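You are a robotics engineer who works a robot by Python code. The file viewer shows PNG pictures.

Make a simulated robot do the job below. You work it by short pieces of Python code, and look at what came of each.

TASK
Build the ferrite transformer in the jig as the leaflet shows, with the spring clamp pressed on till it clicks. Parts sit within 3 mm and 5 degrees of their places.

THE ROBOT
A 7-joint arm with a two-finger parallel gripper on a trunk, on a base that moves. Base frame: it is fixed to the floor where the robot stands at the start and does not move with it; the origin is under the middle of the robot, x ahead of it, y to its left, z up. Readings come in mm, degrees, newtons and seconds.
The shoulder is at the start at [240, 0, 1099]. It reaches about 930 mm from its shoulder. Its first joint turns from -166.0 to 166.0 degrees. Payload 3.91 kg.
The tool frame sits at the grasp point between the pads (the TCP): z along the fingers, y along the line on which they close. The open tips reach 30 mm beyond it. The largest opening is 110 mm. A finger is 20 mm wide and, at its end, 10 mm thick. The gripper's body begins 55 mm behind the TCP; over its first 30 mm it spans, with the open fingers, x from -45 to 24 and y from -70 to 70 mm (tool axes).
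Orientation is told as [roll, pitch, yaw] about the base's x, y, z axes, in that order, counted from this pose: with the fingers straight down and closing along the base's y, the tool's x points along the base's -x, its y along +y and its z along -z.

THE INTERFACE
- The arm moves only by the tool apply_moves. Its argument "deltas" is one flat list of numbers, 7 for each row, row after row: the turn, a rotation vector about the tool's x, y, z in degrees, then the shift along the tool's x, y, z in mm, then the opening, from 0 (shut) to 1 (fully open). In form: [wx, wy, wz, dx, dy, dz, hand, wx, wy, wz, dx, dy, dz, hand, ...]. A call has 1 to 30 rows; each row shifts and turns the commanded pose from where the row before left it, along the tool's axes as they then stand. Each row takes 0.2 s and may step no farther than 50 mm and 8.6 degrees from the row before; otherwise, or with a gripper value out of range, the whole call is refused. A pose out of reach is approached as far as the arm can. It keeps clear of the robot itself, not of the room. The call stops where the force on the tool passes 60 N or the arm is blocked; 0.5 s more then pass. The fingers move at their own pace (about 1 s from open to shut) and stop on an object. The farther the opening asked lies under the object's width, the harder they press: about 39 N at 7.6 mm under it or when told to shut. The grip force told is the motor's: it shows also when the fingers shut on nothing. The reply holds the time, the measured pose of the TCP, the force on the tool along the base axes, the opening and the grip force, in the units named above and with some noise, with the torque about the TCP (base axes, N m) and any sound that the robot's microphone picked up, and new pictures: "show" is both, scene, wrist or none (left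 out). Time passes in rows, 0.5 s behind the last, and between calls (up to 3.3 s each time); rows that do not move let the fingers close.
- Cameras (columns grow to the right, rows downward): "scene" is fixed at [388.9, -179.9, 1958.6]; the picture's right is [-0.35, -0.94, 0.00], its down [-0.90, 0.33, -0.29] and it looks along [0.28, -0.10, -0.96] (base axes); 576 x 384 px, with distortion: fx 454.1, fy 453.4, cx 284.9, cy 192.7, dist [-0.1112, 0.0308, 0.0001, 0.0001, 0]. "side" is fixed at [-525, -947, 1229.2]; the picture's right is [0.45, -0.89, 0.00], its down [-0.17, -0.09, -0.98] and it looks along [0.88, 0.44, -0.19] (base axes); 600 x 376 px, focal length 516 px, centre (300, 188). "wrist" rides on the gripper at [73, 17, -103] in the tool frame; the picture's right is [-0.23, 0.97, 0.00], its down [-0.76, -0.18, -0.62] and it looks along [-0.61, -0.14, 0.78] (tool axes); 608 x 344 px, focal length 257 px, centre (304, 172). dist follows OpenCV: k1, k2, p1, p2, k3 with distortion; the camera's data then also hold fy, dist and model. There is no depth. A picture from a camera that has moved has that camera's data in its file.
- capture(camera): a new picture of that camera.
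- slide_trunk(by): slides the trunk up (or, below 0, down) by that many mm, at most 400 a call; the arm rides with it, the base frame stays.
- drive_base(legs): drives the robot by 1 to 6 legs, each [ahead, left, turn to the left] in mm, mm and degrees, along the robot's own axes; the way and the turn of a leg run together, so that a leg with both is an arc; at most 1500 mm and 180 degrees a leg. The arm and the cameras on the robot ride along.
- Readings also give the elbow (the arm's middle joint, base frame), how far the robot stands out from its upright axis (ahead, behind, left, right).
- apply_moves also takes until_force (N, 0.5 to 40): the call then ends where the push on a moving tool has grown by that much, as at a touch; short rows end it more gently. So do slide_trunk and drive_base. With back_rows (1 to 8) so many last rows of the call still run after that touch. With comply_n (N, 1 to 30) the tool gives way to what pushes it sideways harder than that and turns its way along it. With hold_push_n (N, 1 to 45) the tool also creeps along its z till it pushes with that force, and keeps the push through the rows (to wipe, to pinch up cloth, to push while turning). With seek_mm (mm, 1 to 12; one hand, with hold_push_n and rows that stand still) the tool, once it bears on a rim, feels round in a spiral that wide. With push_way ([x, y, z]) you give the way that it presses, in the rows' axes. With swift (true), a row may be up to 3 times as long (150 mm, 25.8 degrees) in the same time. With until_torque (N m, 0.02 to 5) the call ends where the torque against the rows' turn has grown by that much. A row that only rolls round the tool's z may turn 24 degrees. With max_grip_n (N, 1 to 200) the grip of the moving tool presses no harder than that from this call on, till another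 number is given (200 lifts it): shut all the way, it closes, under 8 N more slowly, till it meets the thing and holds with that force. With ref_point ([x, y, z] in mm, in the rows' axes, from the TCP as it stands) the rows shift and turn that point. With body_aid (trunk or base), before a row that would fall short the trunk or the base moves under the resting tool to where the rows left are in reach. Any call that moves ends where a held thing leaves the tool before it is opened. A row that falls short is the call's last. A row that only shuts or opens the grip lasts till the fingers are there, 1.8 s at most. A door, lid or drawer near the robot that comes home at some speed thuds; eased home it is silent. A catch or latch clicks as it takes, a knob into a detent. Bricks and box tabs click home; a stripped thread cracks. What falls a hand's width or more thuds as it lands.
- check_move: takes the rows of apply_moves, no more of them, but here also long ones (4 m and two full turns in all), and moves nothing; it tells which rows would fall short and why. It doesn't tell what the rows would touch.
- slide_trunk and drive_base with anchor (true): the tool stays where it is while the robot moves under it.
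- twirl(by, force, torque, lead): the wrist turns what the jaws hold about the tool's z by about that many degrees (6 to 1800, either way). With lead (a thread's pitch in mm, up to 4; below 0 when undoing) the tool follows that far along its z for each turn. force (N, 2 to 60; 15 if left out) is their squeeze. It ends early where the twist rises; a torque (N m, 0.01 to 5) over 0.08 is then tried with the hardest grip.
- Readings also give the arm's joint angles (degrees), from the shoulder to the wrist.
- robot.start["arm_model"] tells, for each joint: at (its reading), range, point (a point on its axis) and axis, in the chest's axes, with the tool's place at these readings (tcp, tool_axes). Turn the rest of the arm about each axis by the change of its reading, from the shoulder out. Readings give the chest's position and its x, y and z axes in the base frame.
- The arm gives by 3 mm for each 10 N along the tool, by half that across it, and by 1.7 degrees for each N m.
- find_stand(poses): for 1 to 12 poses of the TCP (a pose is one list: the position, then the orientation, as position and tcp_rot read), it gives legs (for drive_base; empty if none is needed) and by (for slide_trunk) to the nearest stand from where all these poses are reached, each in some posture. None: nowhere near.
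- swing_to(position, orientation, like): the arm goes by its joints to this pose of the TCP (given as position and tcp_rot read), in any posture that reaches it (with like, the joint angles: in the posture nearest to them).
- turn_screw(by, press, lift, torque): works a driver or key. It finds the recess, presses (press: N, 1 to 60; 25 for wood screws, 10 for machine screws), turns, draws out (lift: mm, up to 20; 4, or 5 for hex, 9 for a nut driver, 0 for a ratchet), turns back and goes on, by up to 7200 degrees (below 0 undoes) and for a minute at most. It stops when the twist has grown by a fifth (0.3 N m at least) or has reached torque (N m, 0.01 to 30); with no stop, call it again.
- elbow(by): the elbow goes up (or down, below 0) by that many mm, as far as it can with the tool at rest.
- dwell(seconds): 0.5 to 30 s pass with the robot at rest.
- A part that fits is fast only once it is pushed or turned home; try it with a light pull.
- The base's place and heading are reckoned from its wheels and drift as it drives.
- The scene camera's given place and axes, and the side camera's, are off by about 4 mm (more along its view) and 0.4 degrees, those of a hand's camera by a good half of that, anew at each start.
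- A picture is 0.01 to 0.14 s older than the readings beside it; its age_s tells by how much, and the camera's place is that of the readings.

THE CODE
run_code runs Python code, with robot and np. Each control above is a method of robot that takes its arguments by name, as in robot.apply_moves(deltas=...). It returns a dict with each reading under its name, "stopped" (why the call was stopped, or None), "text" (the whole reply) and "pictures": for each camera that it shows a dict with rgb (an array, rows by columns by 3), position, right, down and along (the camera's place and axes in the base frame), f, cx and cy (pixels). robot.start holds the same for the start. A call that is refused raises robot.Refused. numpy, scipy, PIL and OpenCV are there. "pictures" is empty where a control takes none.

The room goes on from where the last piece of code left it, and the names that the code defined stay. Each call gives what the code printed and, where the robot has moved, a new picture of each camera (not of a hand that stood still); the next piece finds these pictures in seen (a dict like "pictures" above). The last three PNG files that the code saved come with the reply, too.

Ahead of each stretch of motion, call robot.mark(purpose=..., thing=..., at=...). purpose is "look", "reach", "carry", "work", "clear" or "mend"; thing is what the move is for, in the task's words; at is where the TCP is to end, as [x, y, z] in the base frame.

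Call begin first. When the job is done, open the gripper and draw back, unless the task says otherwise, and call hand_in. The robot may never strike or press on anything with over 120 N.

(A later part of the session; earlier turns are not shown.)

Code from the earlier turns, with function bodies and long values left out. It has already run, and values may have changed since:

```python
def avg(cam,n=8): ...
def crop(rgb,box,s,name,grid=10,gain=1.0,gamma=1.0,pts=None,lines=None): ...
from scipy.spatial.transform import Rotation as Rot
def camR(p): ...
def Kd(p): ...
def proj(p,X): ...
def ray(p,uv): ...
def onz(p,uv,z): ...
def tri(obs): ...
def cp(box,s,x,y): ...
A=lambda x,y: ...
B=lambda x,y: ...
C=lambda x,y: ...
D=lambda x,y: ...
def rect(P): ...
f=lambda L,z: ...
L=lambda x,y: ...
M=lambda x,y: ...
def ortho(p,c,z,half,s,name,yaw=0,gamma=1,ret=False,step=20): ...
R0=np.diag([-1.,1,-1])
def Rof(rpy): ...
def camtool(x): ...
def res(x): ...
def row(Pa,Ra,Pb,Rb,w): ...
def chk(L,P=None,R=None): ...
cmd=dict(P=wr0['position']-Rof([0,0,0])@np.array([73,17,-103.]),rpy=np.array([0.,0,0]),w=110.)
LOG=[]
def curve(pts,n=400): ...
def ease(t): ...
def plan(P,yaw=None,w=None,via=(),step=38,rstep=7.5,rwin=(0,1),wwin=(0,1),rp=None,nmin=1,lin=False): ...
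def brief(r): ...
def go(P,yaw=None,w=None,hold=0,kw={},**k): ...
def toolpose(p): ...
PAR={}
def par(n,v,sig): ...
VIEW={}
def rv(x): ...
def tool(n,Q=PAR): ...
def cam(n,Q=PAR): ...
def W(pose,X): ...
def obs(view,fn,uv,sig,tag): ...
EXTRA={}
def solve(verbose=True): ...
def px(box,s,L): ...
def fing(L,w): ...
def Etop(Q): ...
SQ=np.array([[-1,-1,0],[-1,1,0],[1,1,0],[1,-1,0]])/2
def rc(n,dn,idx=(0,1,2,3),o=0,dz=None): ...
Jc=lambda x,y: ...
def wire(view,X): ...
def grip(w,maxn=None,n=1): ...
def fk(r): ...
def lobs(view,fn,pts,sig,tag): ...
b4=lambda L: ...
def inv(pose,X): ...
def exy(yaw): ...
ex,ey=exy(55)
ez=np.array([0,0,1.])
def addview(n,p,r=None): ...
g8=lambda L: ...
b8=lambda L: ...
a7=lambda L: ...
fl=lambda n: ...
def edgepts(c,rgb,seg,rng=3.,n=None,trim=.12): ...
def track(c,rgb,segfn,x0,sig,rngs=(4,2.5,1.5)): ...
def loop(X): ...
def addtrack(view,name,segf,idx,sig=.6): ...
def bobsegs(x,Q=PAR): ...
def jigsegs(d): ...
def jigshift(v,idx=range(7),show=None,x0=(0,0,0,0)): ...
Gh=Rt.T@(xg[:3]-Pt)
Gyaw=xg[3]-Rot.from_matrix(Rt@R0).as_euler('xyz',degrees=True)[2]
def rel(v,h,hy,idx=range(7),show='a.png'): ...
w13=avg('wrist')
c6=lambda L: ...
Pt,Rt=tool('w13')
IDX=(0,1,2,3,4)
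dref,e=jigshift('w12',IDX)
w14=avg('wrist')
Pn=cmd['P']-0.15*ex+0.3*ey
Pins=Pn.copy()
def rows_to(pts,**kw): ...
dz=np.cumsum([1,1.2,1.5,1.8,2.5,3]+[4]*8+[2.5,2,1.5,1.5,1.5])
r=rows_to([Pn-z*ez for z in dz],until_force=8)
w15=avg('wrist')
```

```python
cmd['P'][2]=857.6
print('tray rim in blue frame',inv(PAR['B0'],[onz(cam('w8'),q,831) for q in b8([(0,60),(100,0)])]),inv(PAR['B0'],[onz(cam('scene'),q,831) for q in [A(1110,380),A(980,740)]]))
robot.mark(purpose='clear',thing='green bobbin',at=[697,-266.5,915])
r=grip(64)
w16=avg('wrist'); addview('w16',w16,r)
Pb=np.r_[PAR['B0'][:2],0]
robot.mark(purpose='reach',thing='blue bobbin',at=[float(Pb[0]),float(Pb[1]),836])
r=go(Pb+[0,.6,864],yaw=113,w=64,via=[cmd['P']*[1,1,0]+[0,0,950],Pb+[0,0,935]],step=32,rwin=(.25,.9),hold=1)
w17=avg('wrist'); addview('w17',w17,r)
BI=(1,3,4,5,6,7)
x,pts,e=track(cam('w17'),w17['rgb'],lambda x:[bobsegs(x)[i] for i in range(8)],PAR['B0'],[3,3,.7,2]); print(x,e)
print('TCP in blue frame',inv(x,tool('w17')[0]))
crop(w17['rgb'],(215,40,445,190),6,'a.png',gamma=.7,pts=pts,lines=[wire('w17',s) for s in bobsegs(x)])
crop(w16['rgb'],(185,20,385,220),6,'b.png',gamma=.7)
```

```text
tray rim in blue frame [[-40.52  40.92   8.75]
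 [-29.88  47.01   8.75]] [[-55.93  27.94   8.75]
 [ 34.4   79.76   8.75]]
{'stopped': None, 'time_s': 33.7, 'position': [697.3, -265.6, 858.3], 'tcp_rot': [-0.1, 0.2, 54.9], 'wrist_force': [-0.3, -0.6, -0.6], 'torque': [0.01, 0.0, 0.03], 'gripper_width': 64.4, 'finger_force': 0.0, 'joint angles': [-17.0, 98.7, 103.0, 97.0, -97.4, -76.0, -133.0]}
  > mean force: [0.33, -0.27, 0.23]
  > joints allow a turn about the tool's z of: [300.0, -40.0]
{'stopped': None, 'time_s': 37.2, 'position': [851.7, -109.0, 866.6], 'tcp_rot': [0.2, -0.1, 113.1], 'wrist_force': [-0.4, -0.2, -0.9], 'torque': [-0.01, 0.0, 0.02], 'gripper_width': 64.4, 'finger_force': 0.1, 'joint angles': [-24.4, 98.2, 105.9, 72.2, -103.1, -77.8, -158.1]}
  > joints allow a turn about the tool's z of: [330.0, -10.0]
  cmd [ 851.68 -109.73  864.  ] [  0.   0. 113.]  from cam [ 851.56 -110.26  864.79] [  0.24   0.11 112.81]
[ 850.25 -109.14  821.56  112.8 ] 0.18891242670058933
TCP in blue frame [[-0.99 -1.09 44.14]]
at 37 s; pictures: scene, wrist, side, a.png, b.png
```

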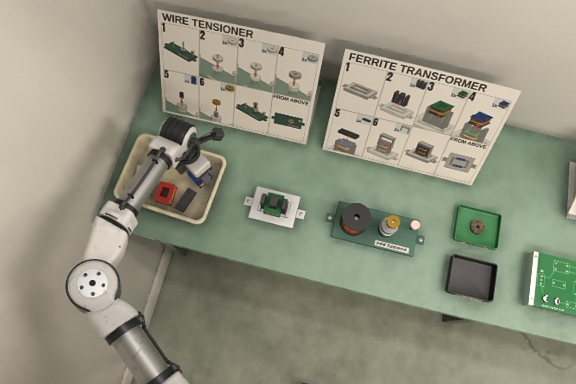

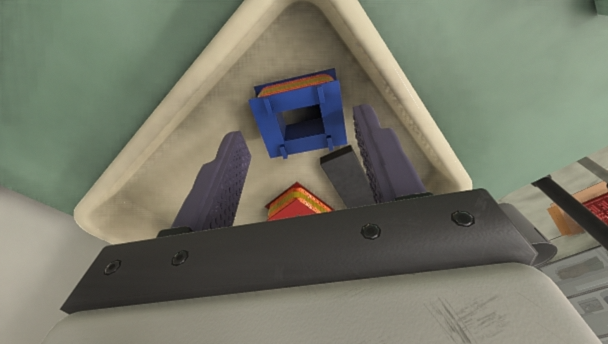

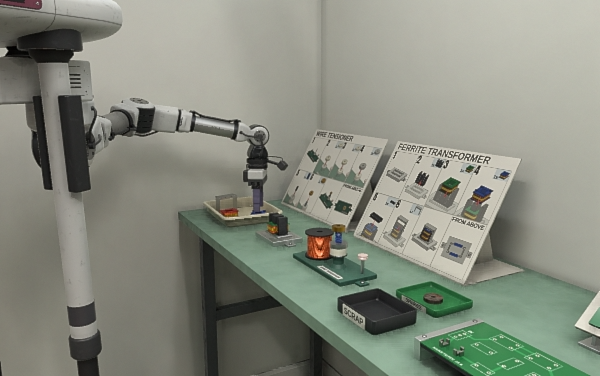

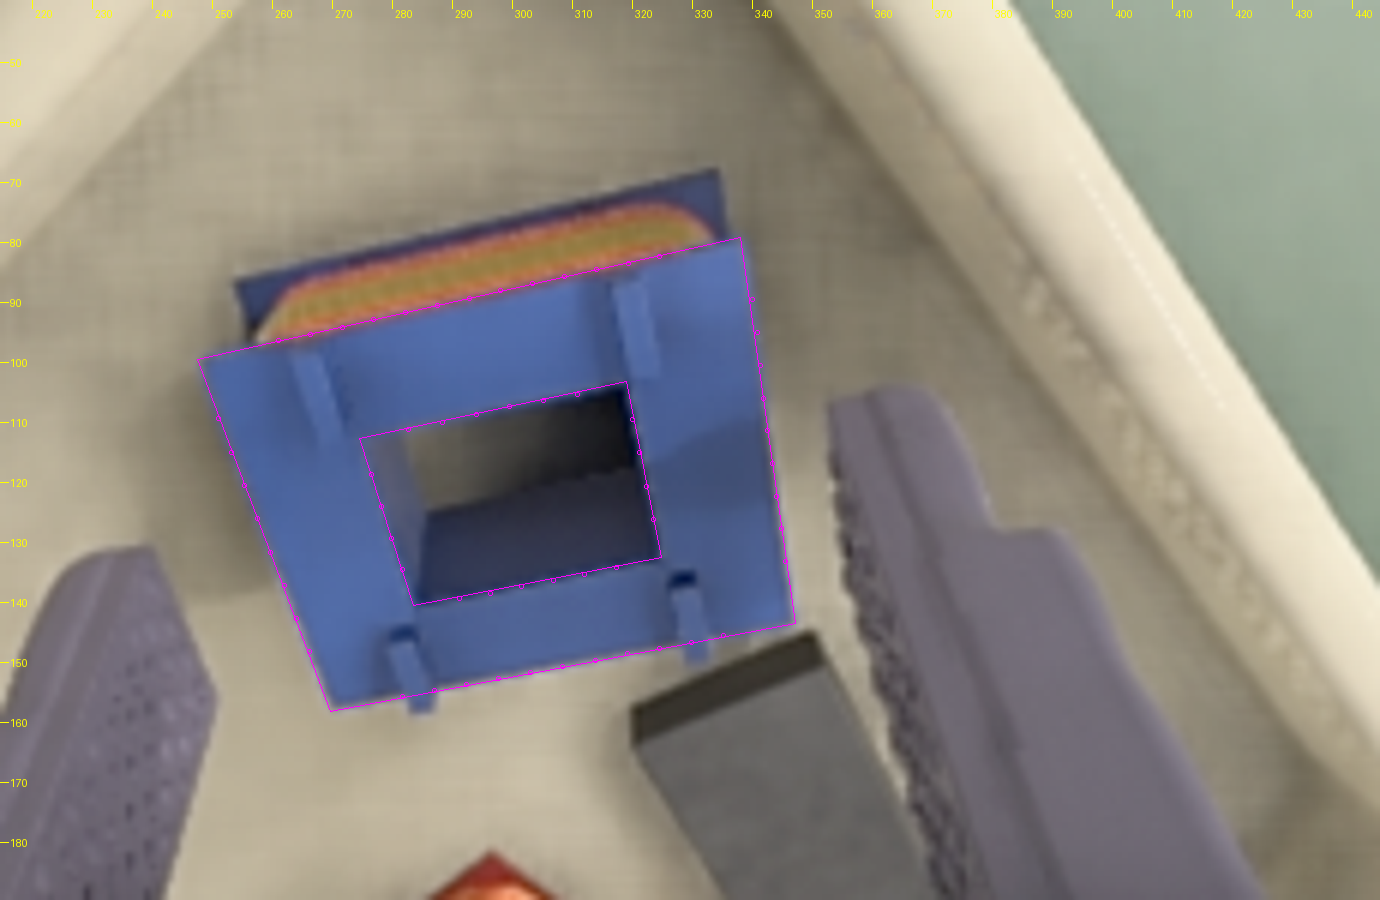

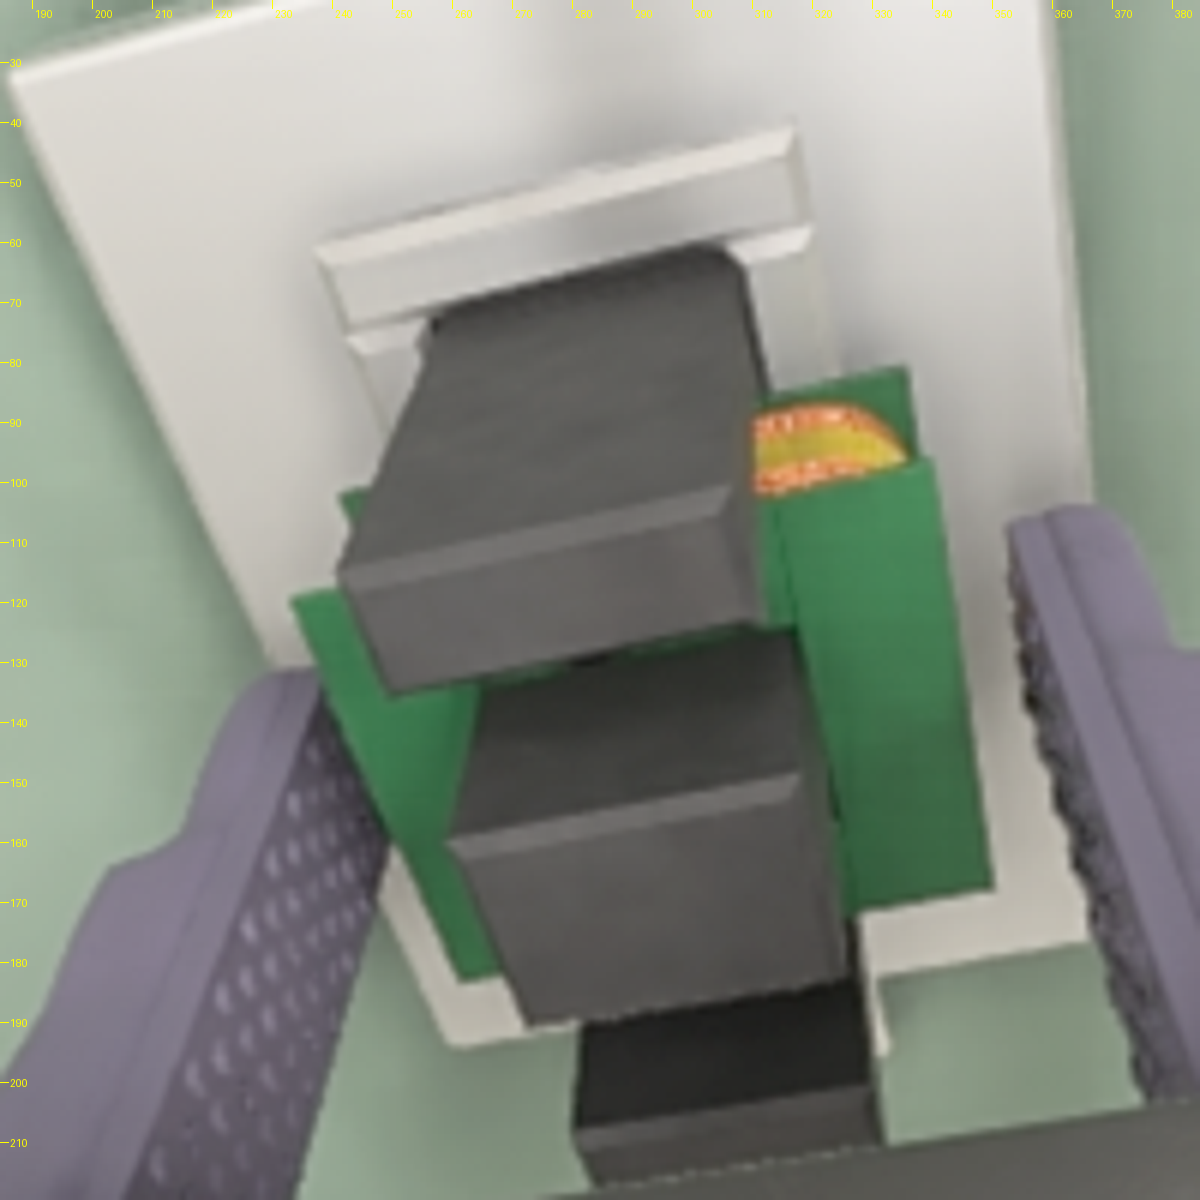

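```python
bx,by=exy(113)
Pn=cmd['P']+1.5*bx+1.0*by
r=go(Pn-29.7*ez,via=[Pn-8*ez],step=10)
if abs(r['wrist_force'][2])<3:
    r=grip(0,22)
    w18=avg('wrist'); addview('w18',w18,r)
    x,pts,e=track(cam('w18'),w18['rgb'],lambda x:[bobsegs(x)[i] for i in(0,2,4,5,6,7)],x,[3,3,.7,2]); print(x,e)
    print('TCP in blue frame',inv(x,tool('w18')[0])); xb18=x
    crop(w18['rgb'],(215,50,445,200),6,'a.png',gamma=.7,pts=pts,lines=[wire('w18',s) for s in bobsegs(x)])
```

```text
{'stopped': None, 'time_s': 38.4, 'position': [850.2, -108.9, 834.2], 'tcp_rot': [0.2, -0.1, 113.1], 'wrist_force': [-0.8, -0.1, 0.1], 'torque': [0.0, 0.0, -0.01], 'gripper_width': 64.4, 'finger_force': 0.2, 'joint angles': [-24.4, 95.5, 107.0, 72.1, -100.9, -75.8, -158.5]}
  > joints allow a turn about the tool's z of: [330.0, -10.0]
  cmd [ 850.18 -108.74  834.3 ] [  0.   0. 113.]  from cam [ 850.56 -108.49  834.74] [  0.23  -0.   112.91]
{'stopped': None, 'time_s': 39.5, 'position': [850.2, -109.0, 834.1], 'tcp_rot': [0.2, 0.0, 113.1], 'wrist_force': [-0.2, -1.2, -0.5], 'torque': [-0.01, 0.0, 0.04], 'gripper_width': 53.3, 'finger_force': 19.2, 'joint angles': [-24.4, 95.5, 106.9, 72.2, -100.9, -75.8, -158.5]}
  > mean force: [0.07, -0.23, 0.07]
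  > joints allow a turn about the tool's z of: [330.0, -10.0]
[ 850.86 -109.35  821.61  113.01] 0.21541251462955105
TCP in blue frame [[ 0.7   0.26 12.75]]
at 40 s; pictures: scene, wrist, side, a.png
```

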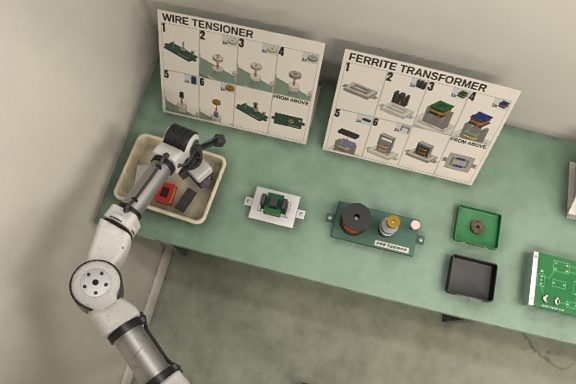

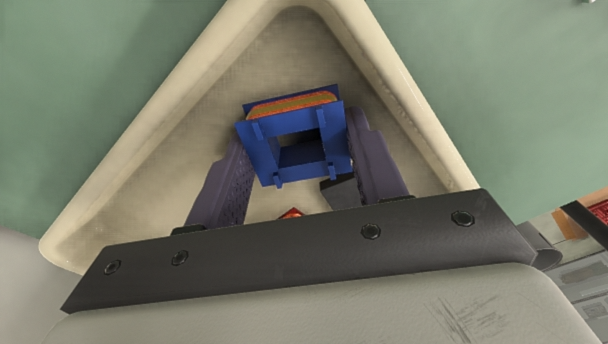

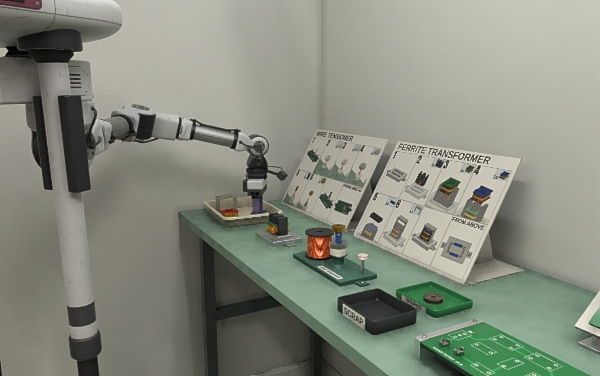

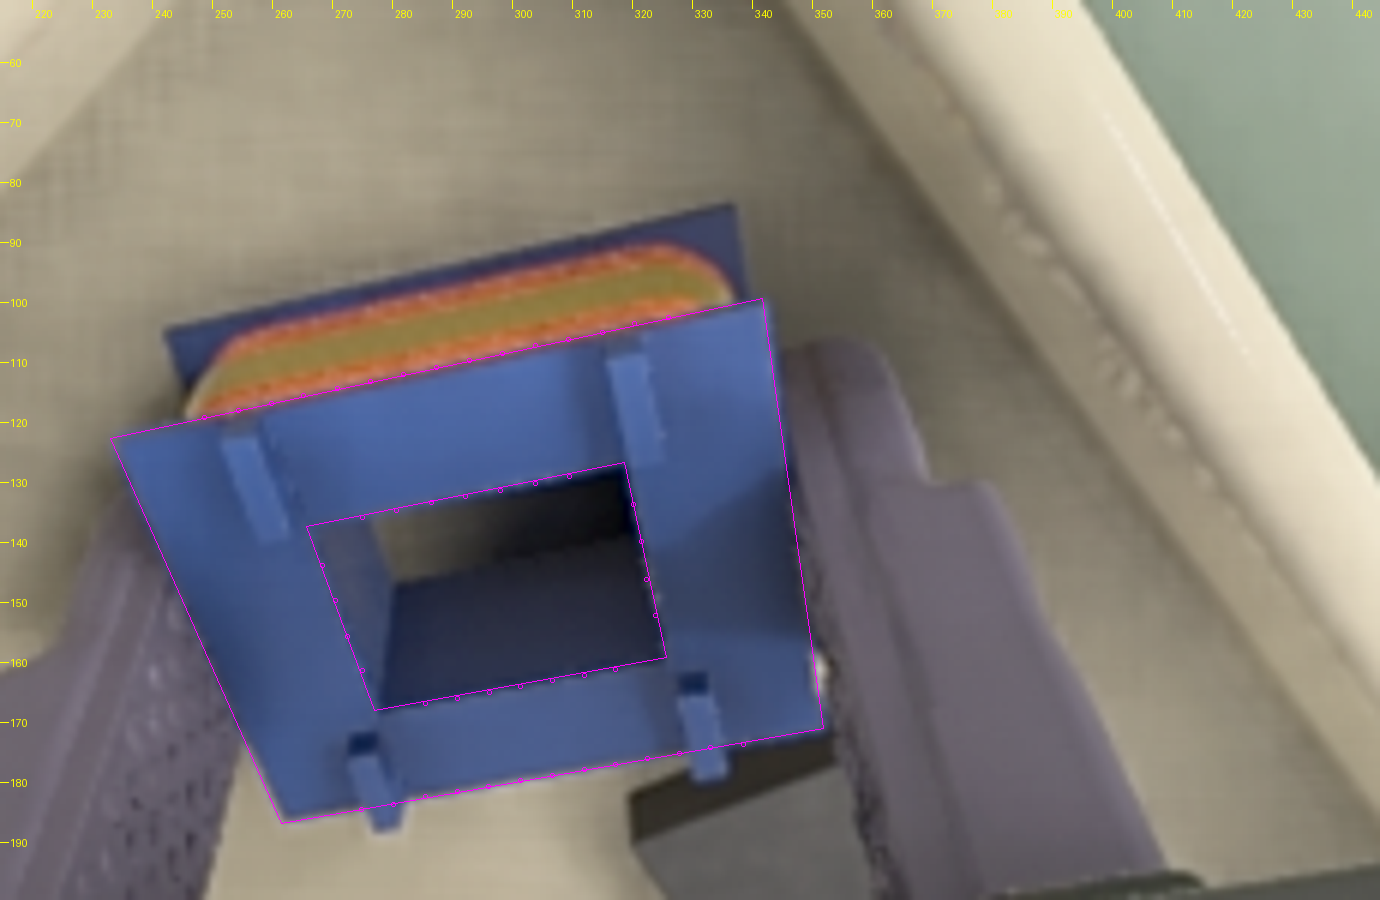

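```python
Pt,Rt=tool('w18'); Bh=Rt.T@(xb18[:3]-Pt); Byaw=xb18[3]-Rot.from_matrix(Rt@R0).as_euler('xyz',degrees=True)[2]; print(Bh,Byaw,Gh,Gyaw)
d6=lambda L:px((185,20),6,L)
par('E3',PAR['E2'].copy(),[5]*4); EXTRA['E3z']=lambda Q:(Q['E3'][2]-Q['E2'][2])/.1
obs('w16',lambda Q:W(Q['E3'],Etop(Q)[:10]),d6([(335,570),(735,479),(390,698),(766,619),(444,842),(803,767),(526,1031),(850,977),(570,1131),(879,1085)]),.6,'Etop')
obs('w16',rc('J','Jd',(0,3)),d6([(5,73),(448,1050)]),.5,'J')
lobs('w16',rc('J','Jd',(1,2)),d6([(1045,3),(1092,497)]),.5,'Jb'); lobs('w16',rc('J','Jd',(2,3)),d6([(1080,941)]),.5,'Jd')
solve(False); print(PAR['E3'],inv(PAR['J'],PAR['E3'][:3]),PAR['J'],tool('w16')[0]-VIEW['w16']['cmd']['P'])
Pj=np.r_[PAR['E3'][:2],0]+0.7*ex+0.26*ey+[-.3,.5,0]; print(Pj,Pins)
robot.mark(purpose='carry',thing='blue bobbin',at=[float(Pj[0]),float(Pj[1]),878])
d,new,tr=plan(Pj+[0,0,913],yaw=55.1,via=[cmd['P']*[1,1,0]+[0,0,945],Pj+[0,0,950]],step=32,rwin=(.2,.9))
d+=[0.,0,0,0,0,4,0, 0,0,0,0,0,2.5,0, 0,0,0,0,0,1,0]
r=robot.apply_moves(deltas=d,show='wrist'); cmd.update(new); cmd['P']=cmd['P']-7.5*ez; brief(r)
w19=avg('wrist'); addview('w19',w19,r)
EN='E2'
def jigsegs(d):
    Jp=PAR['J']+d; Jc_=W(Jp,SQ*[*PAR['Jd'],0]); Ep=PAR[EN]+d; T=W(Ep,Etop(PAR))
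    mix=lambda a,b,u,v:np.array([a+(b-a)*u,a+(b-a)*v])
    return [mix(Jc_[0],Jc_[3],0,.4),mix(Jc_[1],Jc_[2],.1,.55),mix(Jc_[0],Jc_[1],0,.35),np.array([T[0],T[0]-40*ez]),np.array([T[0],T[2]])]
dref,e=jigshift('w12',IDX); EN='E3'
def rel(v,h,hy,idx=IDX,show='a.png'):
    d,e=jigshift(v,idx,show); d=d-dref; Pt,Rt=tool(v)
    o=inv(PAR[EN]+d,Pt+Rt@h)[0]; y=Rot.from_matrix(Rt@R0).as_euler('xyz',degrees=True)[2]+hy-PAR[EN][3]-d[3]
    print(v,'shift',d,round(e,2),'part in E frame',o,round(y,2),'tool-cmd',Pt-d[:3]-cmd['P']); return o,y
rel('w19',Bh,Byaw,(0,1,2,3))
crop(w19['rgb'],(255,75,335,160),14,'b.png',gamma=.5)
```

```text
[ 0.7  -0.31 12.75] 0.0039183694261311075 [ 1.16 -0.32 14.48] 0.1449062567395245
[ 696.72 -267.96  866.83   55.14] [[ 0.17  0.81 56.03]] [ 697.28 -268.57  810.79   54.89] [0.33 0.88 0.62]
[ 696.61 -266.74    0.  ] [ 697.24 -266.51  904.8 ]
{'stopped': None, 'time_s': 43.4, 'position': [696.0, -267.9, 905.0], 'tcp_rot': [-0.1, -0.1, 55.3], 'wrist_force': [0.0, 1.0, -1.5], 'torque': [-0.02, 0.0, 0.02], 'gripper_width': 53.3, 'finger_force': 23.2, 'joint angles': [-17.4, 102.2, 99.2, 97.3, -101.0, -79.6, -133.2]}
  > joints allow a turn about the tool's z of: [300.0, -50.0]
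w19 shift [ 0.21 -0.72 -1.13 -0.12] 0.21 part in E frame [-0.52  0.43 26.75] 0.22 tool-cmd [-0.42 -0.67  0.82]
at 43 s; pictures: scene, wrist, side, a.png, b.png
```

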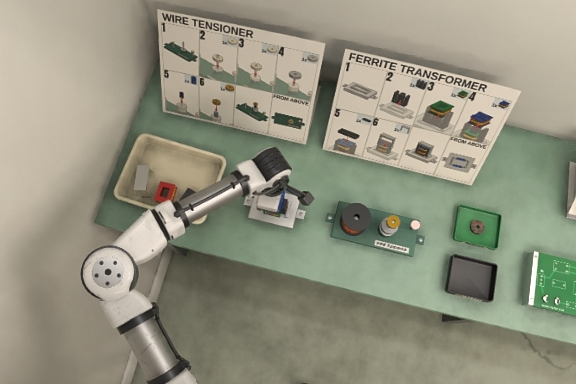

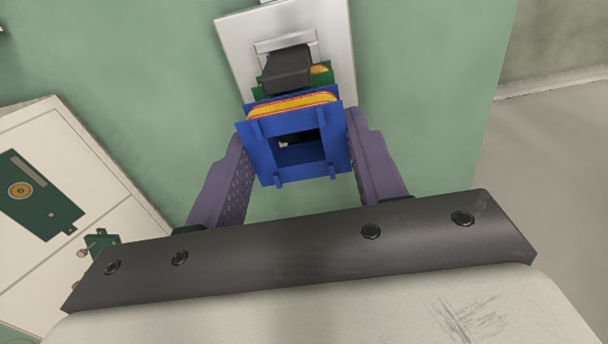

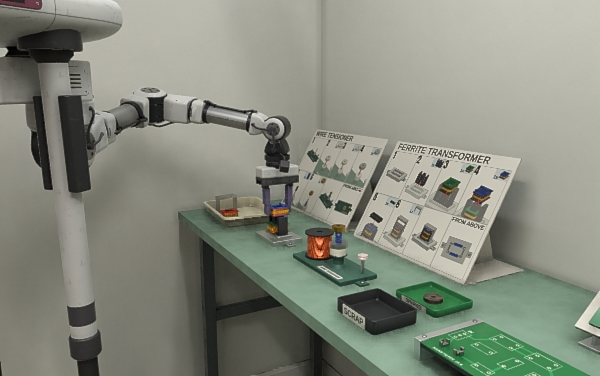

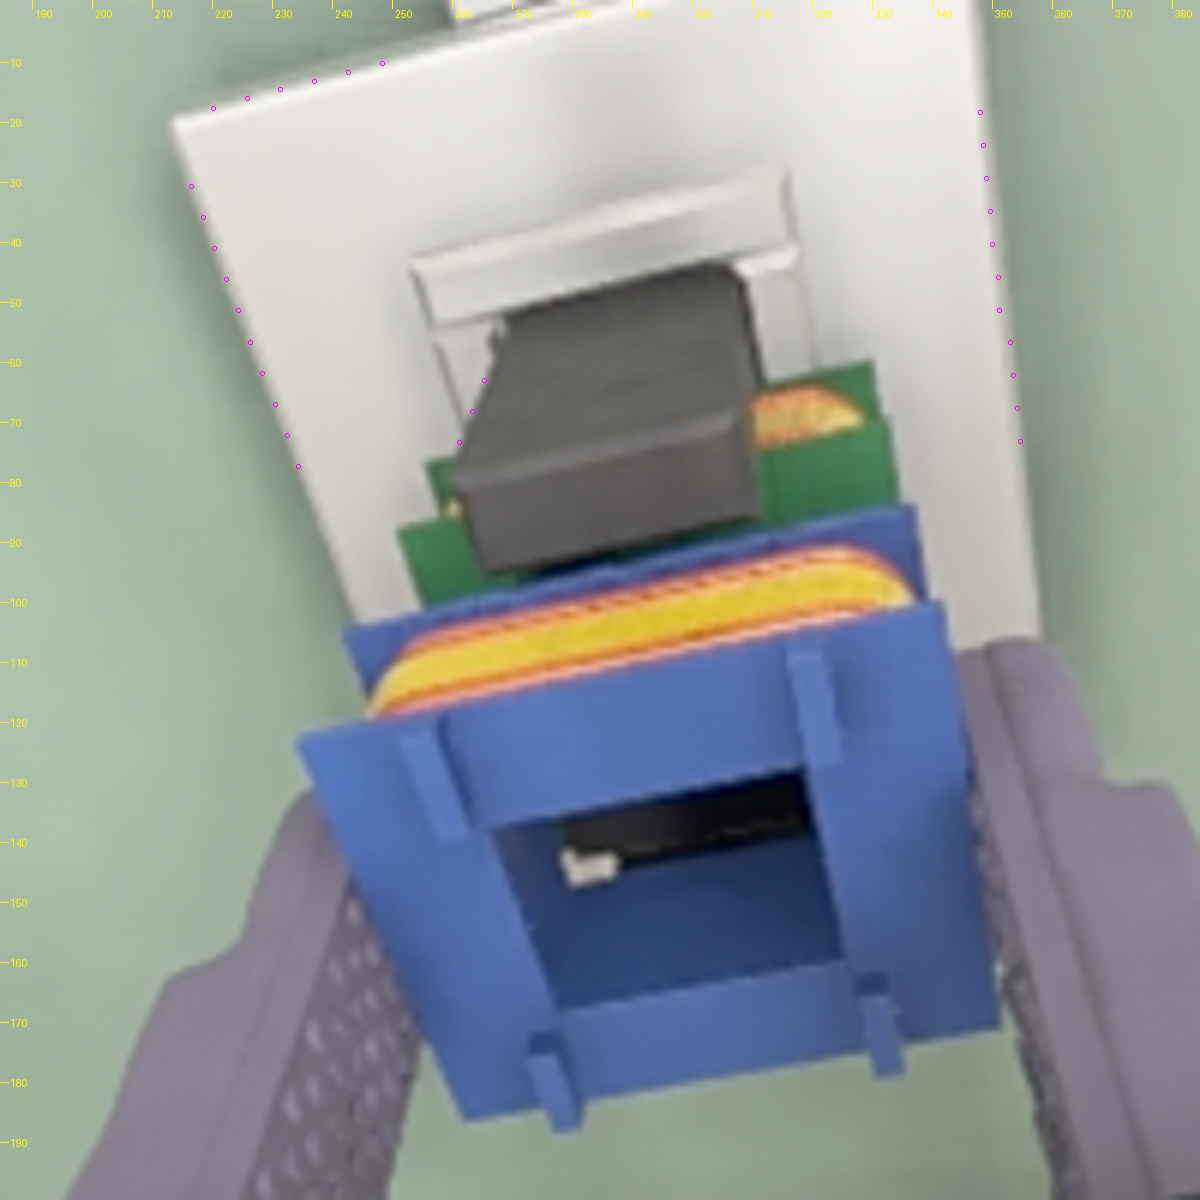

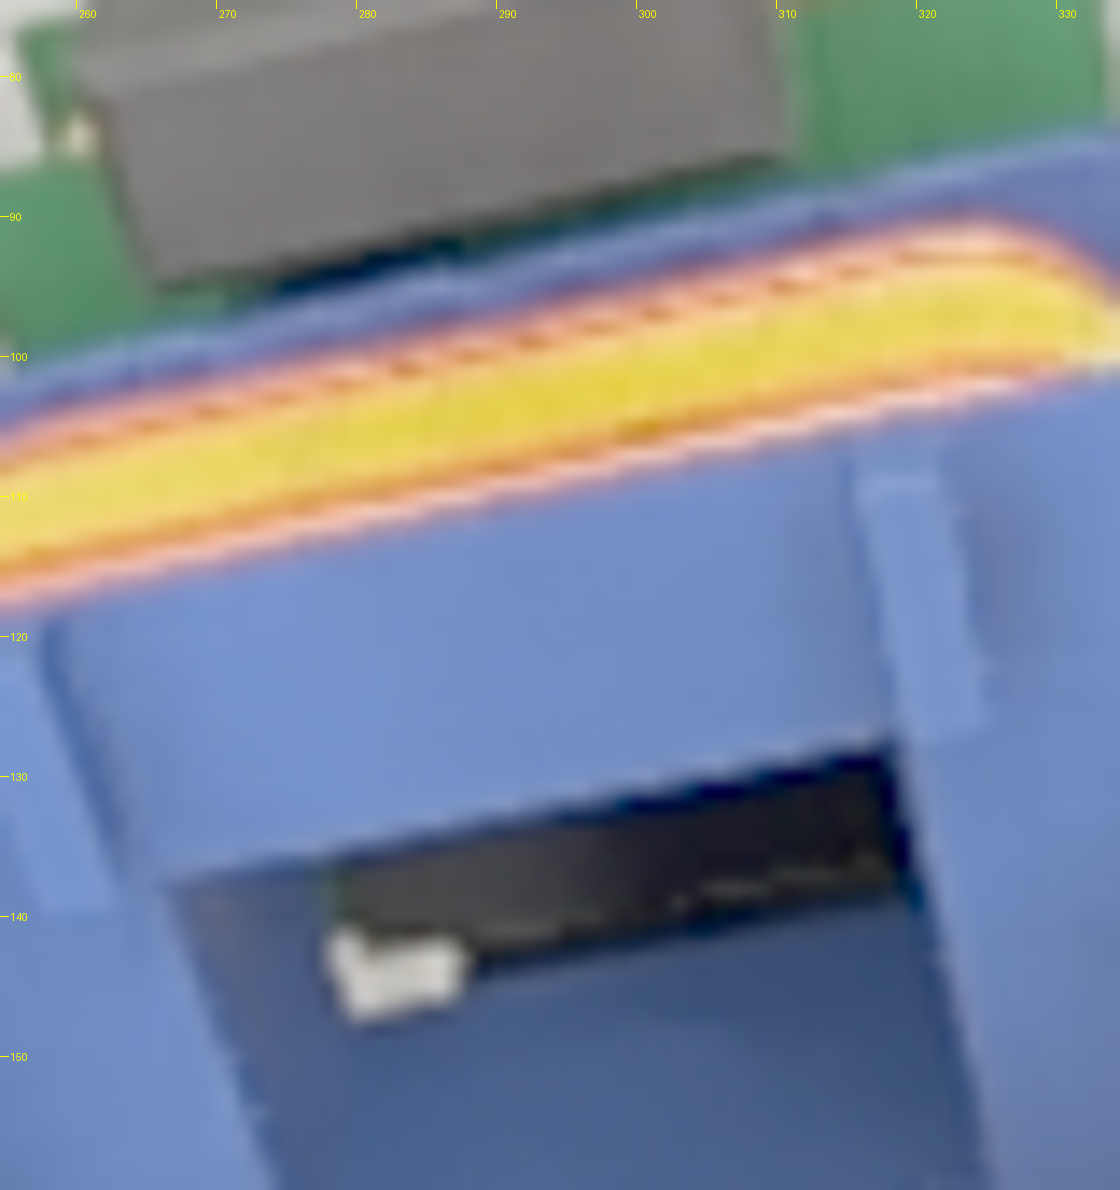

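```python
Pn=cmd['P']+0.35*ex-0.35*ey
dz=np.cumsum([1.5,1.5,1.5,1.5,2,3,4,4,4,2.5,2,1.5,1.5,1.5,1.5]); print(dz[-1])
r=rows_to([Pn-z*ez for z in dz],until_force=8)
w20=avg('wrist'); addview('w20',w20,r); rel('w20',Bh,Byaw,(0,1,2,3),'a.png')
sd=avg('side',4); crop(sd['rgb'],(240,185,320,255),12,'b.png',gamma=.7)
```

```text
33.5
{'stopped': "stopped in row 15: the force on the tool changed by as much as was asked; the commanded pose now lies on the row's line, as far along as the tool got", 'time_s': 47.0, 'position': [698.5, -266.9, 879.5], 'tcp_rot': [-0.1, 0.0, 55.3], 'wrist_force': [-0.4, 0.9, 1.3], 'torque': [-0.03, 0.04, -0.03], 'gripper_width': 53.3, 'finger_force': 23.1, 'joint angles': [-17.1, 99.7, 100.8, 97.1, -98.4, -78.3, -133.5]}
  > joints allow a turn about the tool's z of: [300.0, -40.0]
  > stopped in row 15: the force on the tool changed by as much as was asked; the commanded pose now lies on the row's line, as far along as the tool got
  cmd [ 697.09 -266.65  872.  ] cam [ 695.85 -266.59  878.99]
w20 shift [-0.43  0.34  0.36 -0.1 ] 0.14 part in E frame [ 0.53 -0.56 -0.69] 0.26 tool-cmd [ 0.51 -0.44  6.89]
at 47 s; pictures: scene, wrist, side, a.png, b.png
```

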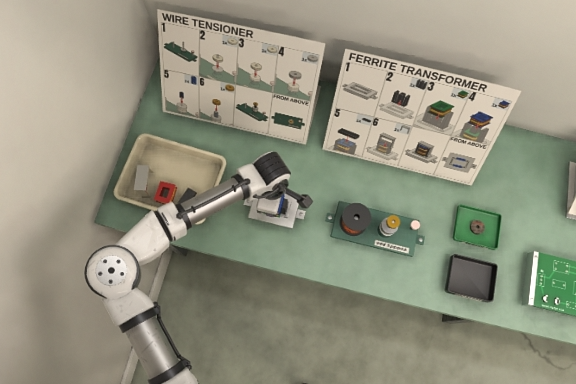

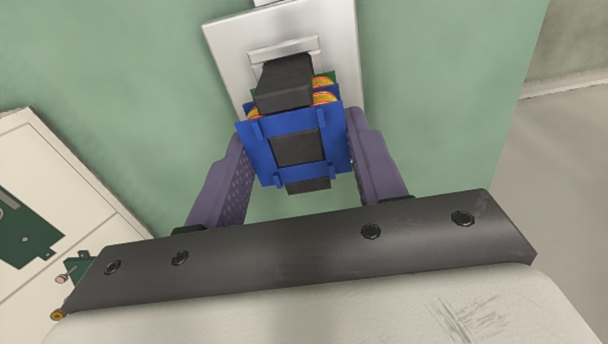

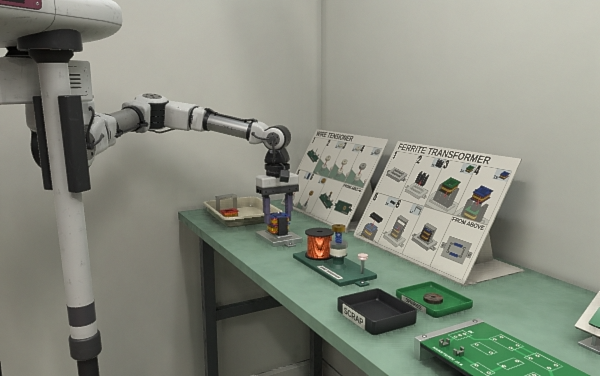

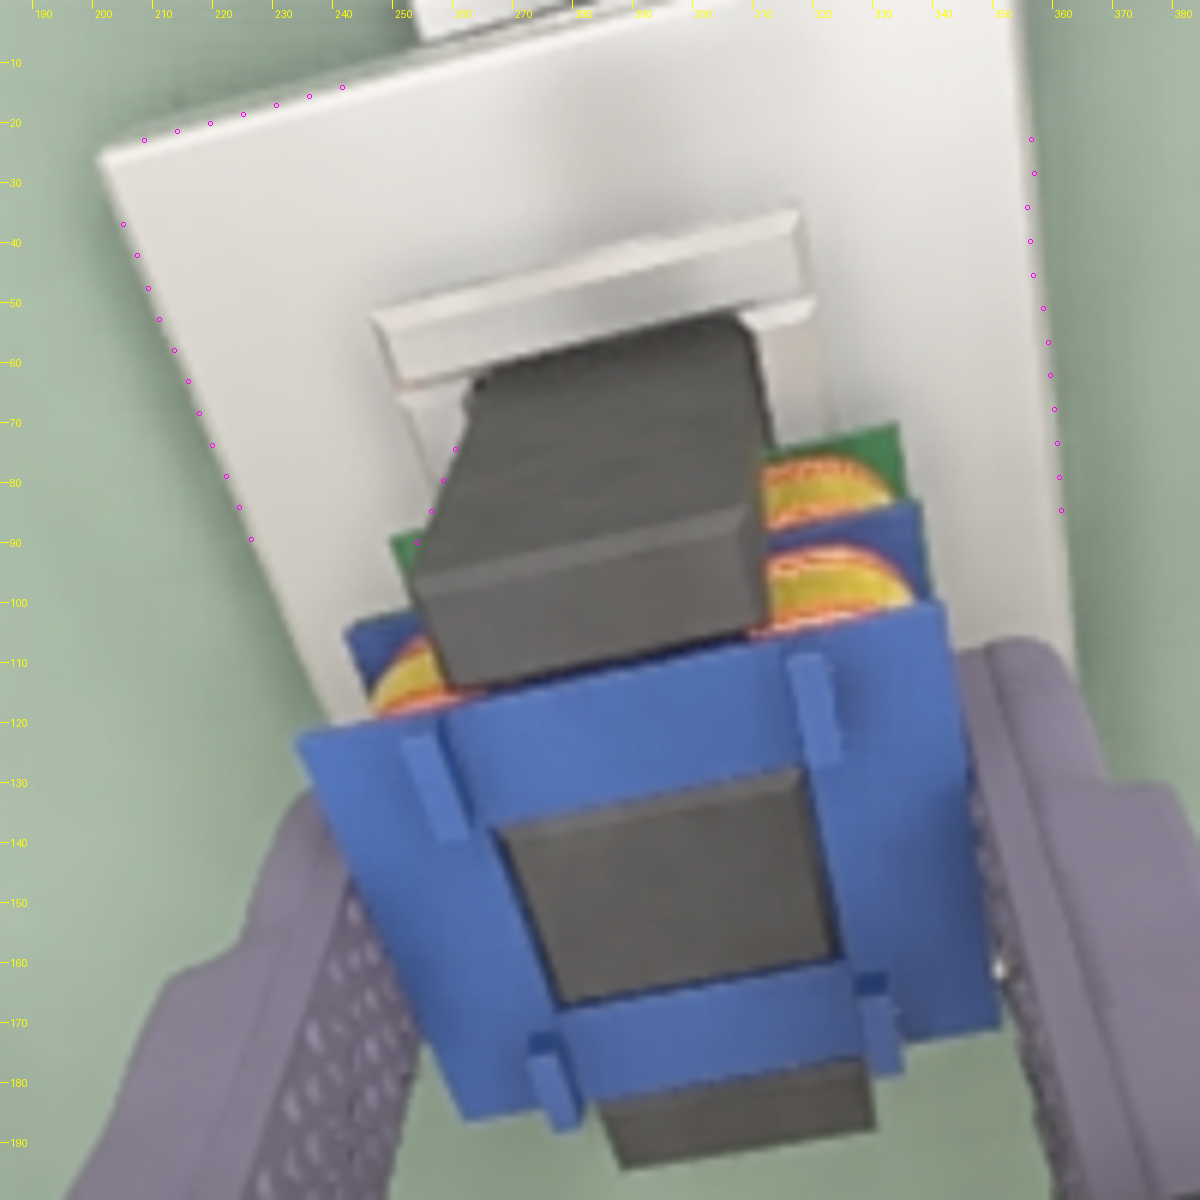

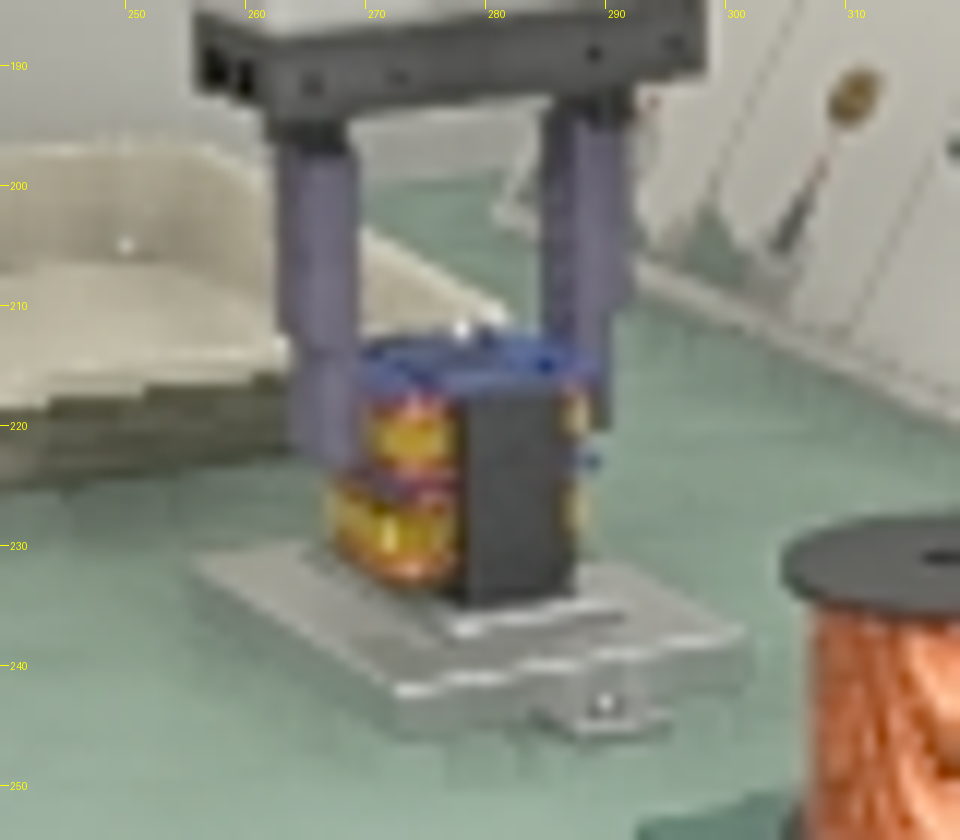

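```python
cmd['P'][2]=879.0
robot.mark(purpose='clear',thing='blue bobbin',at=[697,-266.6,920])
r=grip(64)
w21=avg('wrist'); addview('w21',w21,r)
Pi=np.r_[PAR['I0'][:2],0]
robot.mark(purpose='reach',thing='I core bar',at=[float(Pi[0]),float(Pi[1]),833])
args=dict(yaw=-52,w=36,via=[cmd['P']*[1,1,0]+[0,0,950],Pi+[0,0,925]],step=30,rstep=8.4,rwin=(.2,.95),wwin=(.45,.8))
d,new,tr=plan(Pi+[0,0,862],**args); print(tr)
```

```text
{'stopped': None, 'time_s': 47.7, 'position': [698.5, -266.9, 879.4], 'tcp_rot': [-0.1, 0.0, 55.3], 'wrist_force': [0.7, 0.5, 0.1], 'torque': [0.02, 0.0, 0.0], 'gripper_width': 64.4, 'finger_force': 0.0, 'joint angles': [-17.1, 99.7, 100.8, 97.1, -98.4, -78.3, -133.5]}
  > mean force: [-0.23, 0.16, 0.26]
  > joints allow a turn about the tool's z of: [300.0, -40.0]
[[ 697.18 -266.48  884.56   55.1    64.  ]
 [ 697.61 -265.58  892.42   55.1    64.  ]
 [ 698.82 -263.07  902.23   55.1    64.  ]
 [ 701.37 -257.76  913.07   55.1    64.  ]
 [ 705.73 -248.7   923.23   51.56   64.  ]
 [ 711.79 -236.1   931.11   46.39   64.  ]
 [ 719.08 -220.95  936.19   40.42   64.  ]
 [ 727.14 -204.19  938.78   33.73   64.  ]
 [ 735.65 -186.49  939.35   26.43   64.  ]
 [ 744.39 -168.33  938.35   18.63   61.9 ]
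 [ 753.17 -150.08  936.16   10.49   58.1 ]
 [ 761.81 -132.12  932.93    2.18   54.29]
 [ 770.11 -114.87  928.48   -6.15   50.48]
 [ 777.84  -98.81  922.6   -14.33   46.67]
 [ 784.73  -84.48  915.12  -22.18   42.86]
 [ 790.48  -72.53  906.03  -29.57   39.05]
 [ 794.77  -63.61  895.69  -36.36   36.  ]
 [ 797.49  -57.95  885.06  -42.44   36.  ]
 [ 798.88  -55.06  875.39  -47.74   36.  ]
 [ 799.41  -53.95  867.56  -52.     36.  ]
 [ 799.52  -53.74  862.    -52.     36.  ]]
at 48 s; pictures: scene, wrist, side
```

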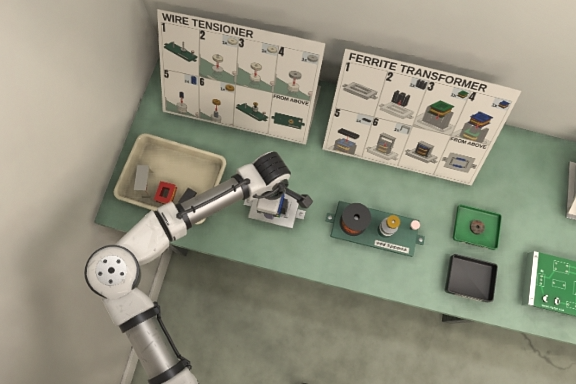

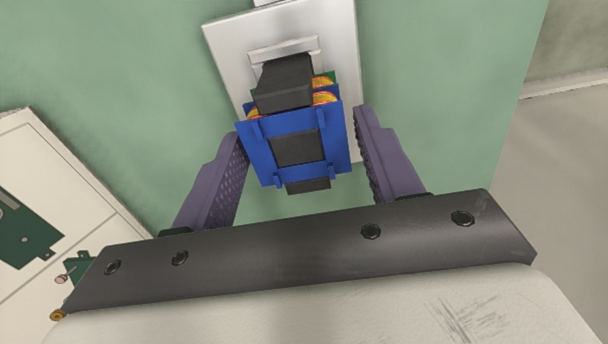

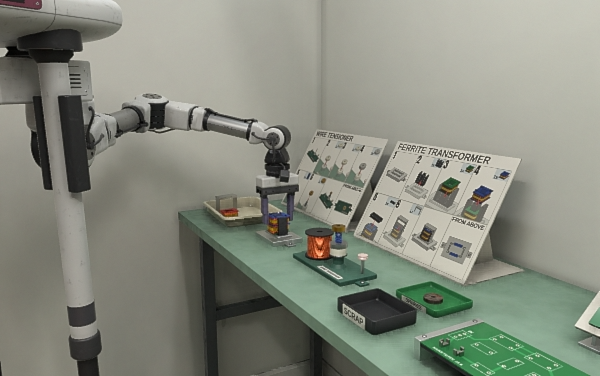

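```python
r=go(Pi+[0,0,860],**args)
w22=avg('wrist'); addview('w22',w22,r)
def Isegs(x,Q=PAR): return loop(W(x,SQ*[*Q['Id'],0]))
x,pts,e=track(cam('w22'),w22['rgb'],lambda x:[Isegs(x)[i] for i in (0,3)],PAR['I0'],[3,3,.3,2]); print(x,e)
print('TCP in I frame',inv(x,tool('w22')[0]))
crop(w22['rgb'],(225,20,375,170),8,'a.png',gamma=.6,pts=pts,lines=[wire('w22',s) for s in Isegs(x)])
crop(w21['rgb'],(185,10,385,210),6,'b.png',gamma=.7)
```

```text
{'stopped': None, 'time_s': 52.2, 'position': [799.5, -53.6, 859.5], 'tcp_rot': [0.1, -0.1, -52.0], 'wrist_force': [0.5, 0.9, 0.3], 'torque': [0.0, -0.01, -0.02], 'gripper_width': 36.5, 'finger_force': 0.1, 'joint angles': [-38.7, 92.6, 97.5, 88.9, -92.7, -82.4, 2.0]}
  > joints allow a turn about the tool's z of: [170.0, -170.0]
  cmd [799.52 -53.74 860.  ] [  0.   0. -52.]  from cam [800.22 -54.44 859.96] [  0.01  -0.05 -52.  ]
[799.27 -55.7  808.3   38.41] 0.01832338057872167
TCP in I frame [[ 1.51  0.95 51.43]]
at 52 s; pictures: scene, wrist, side, a.png, b.png
```

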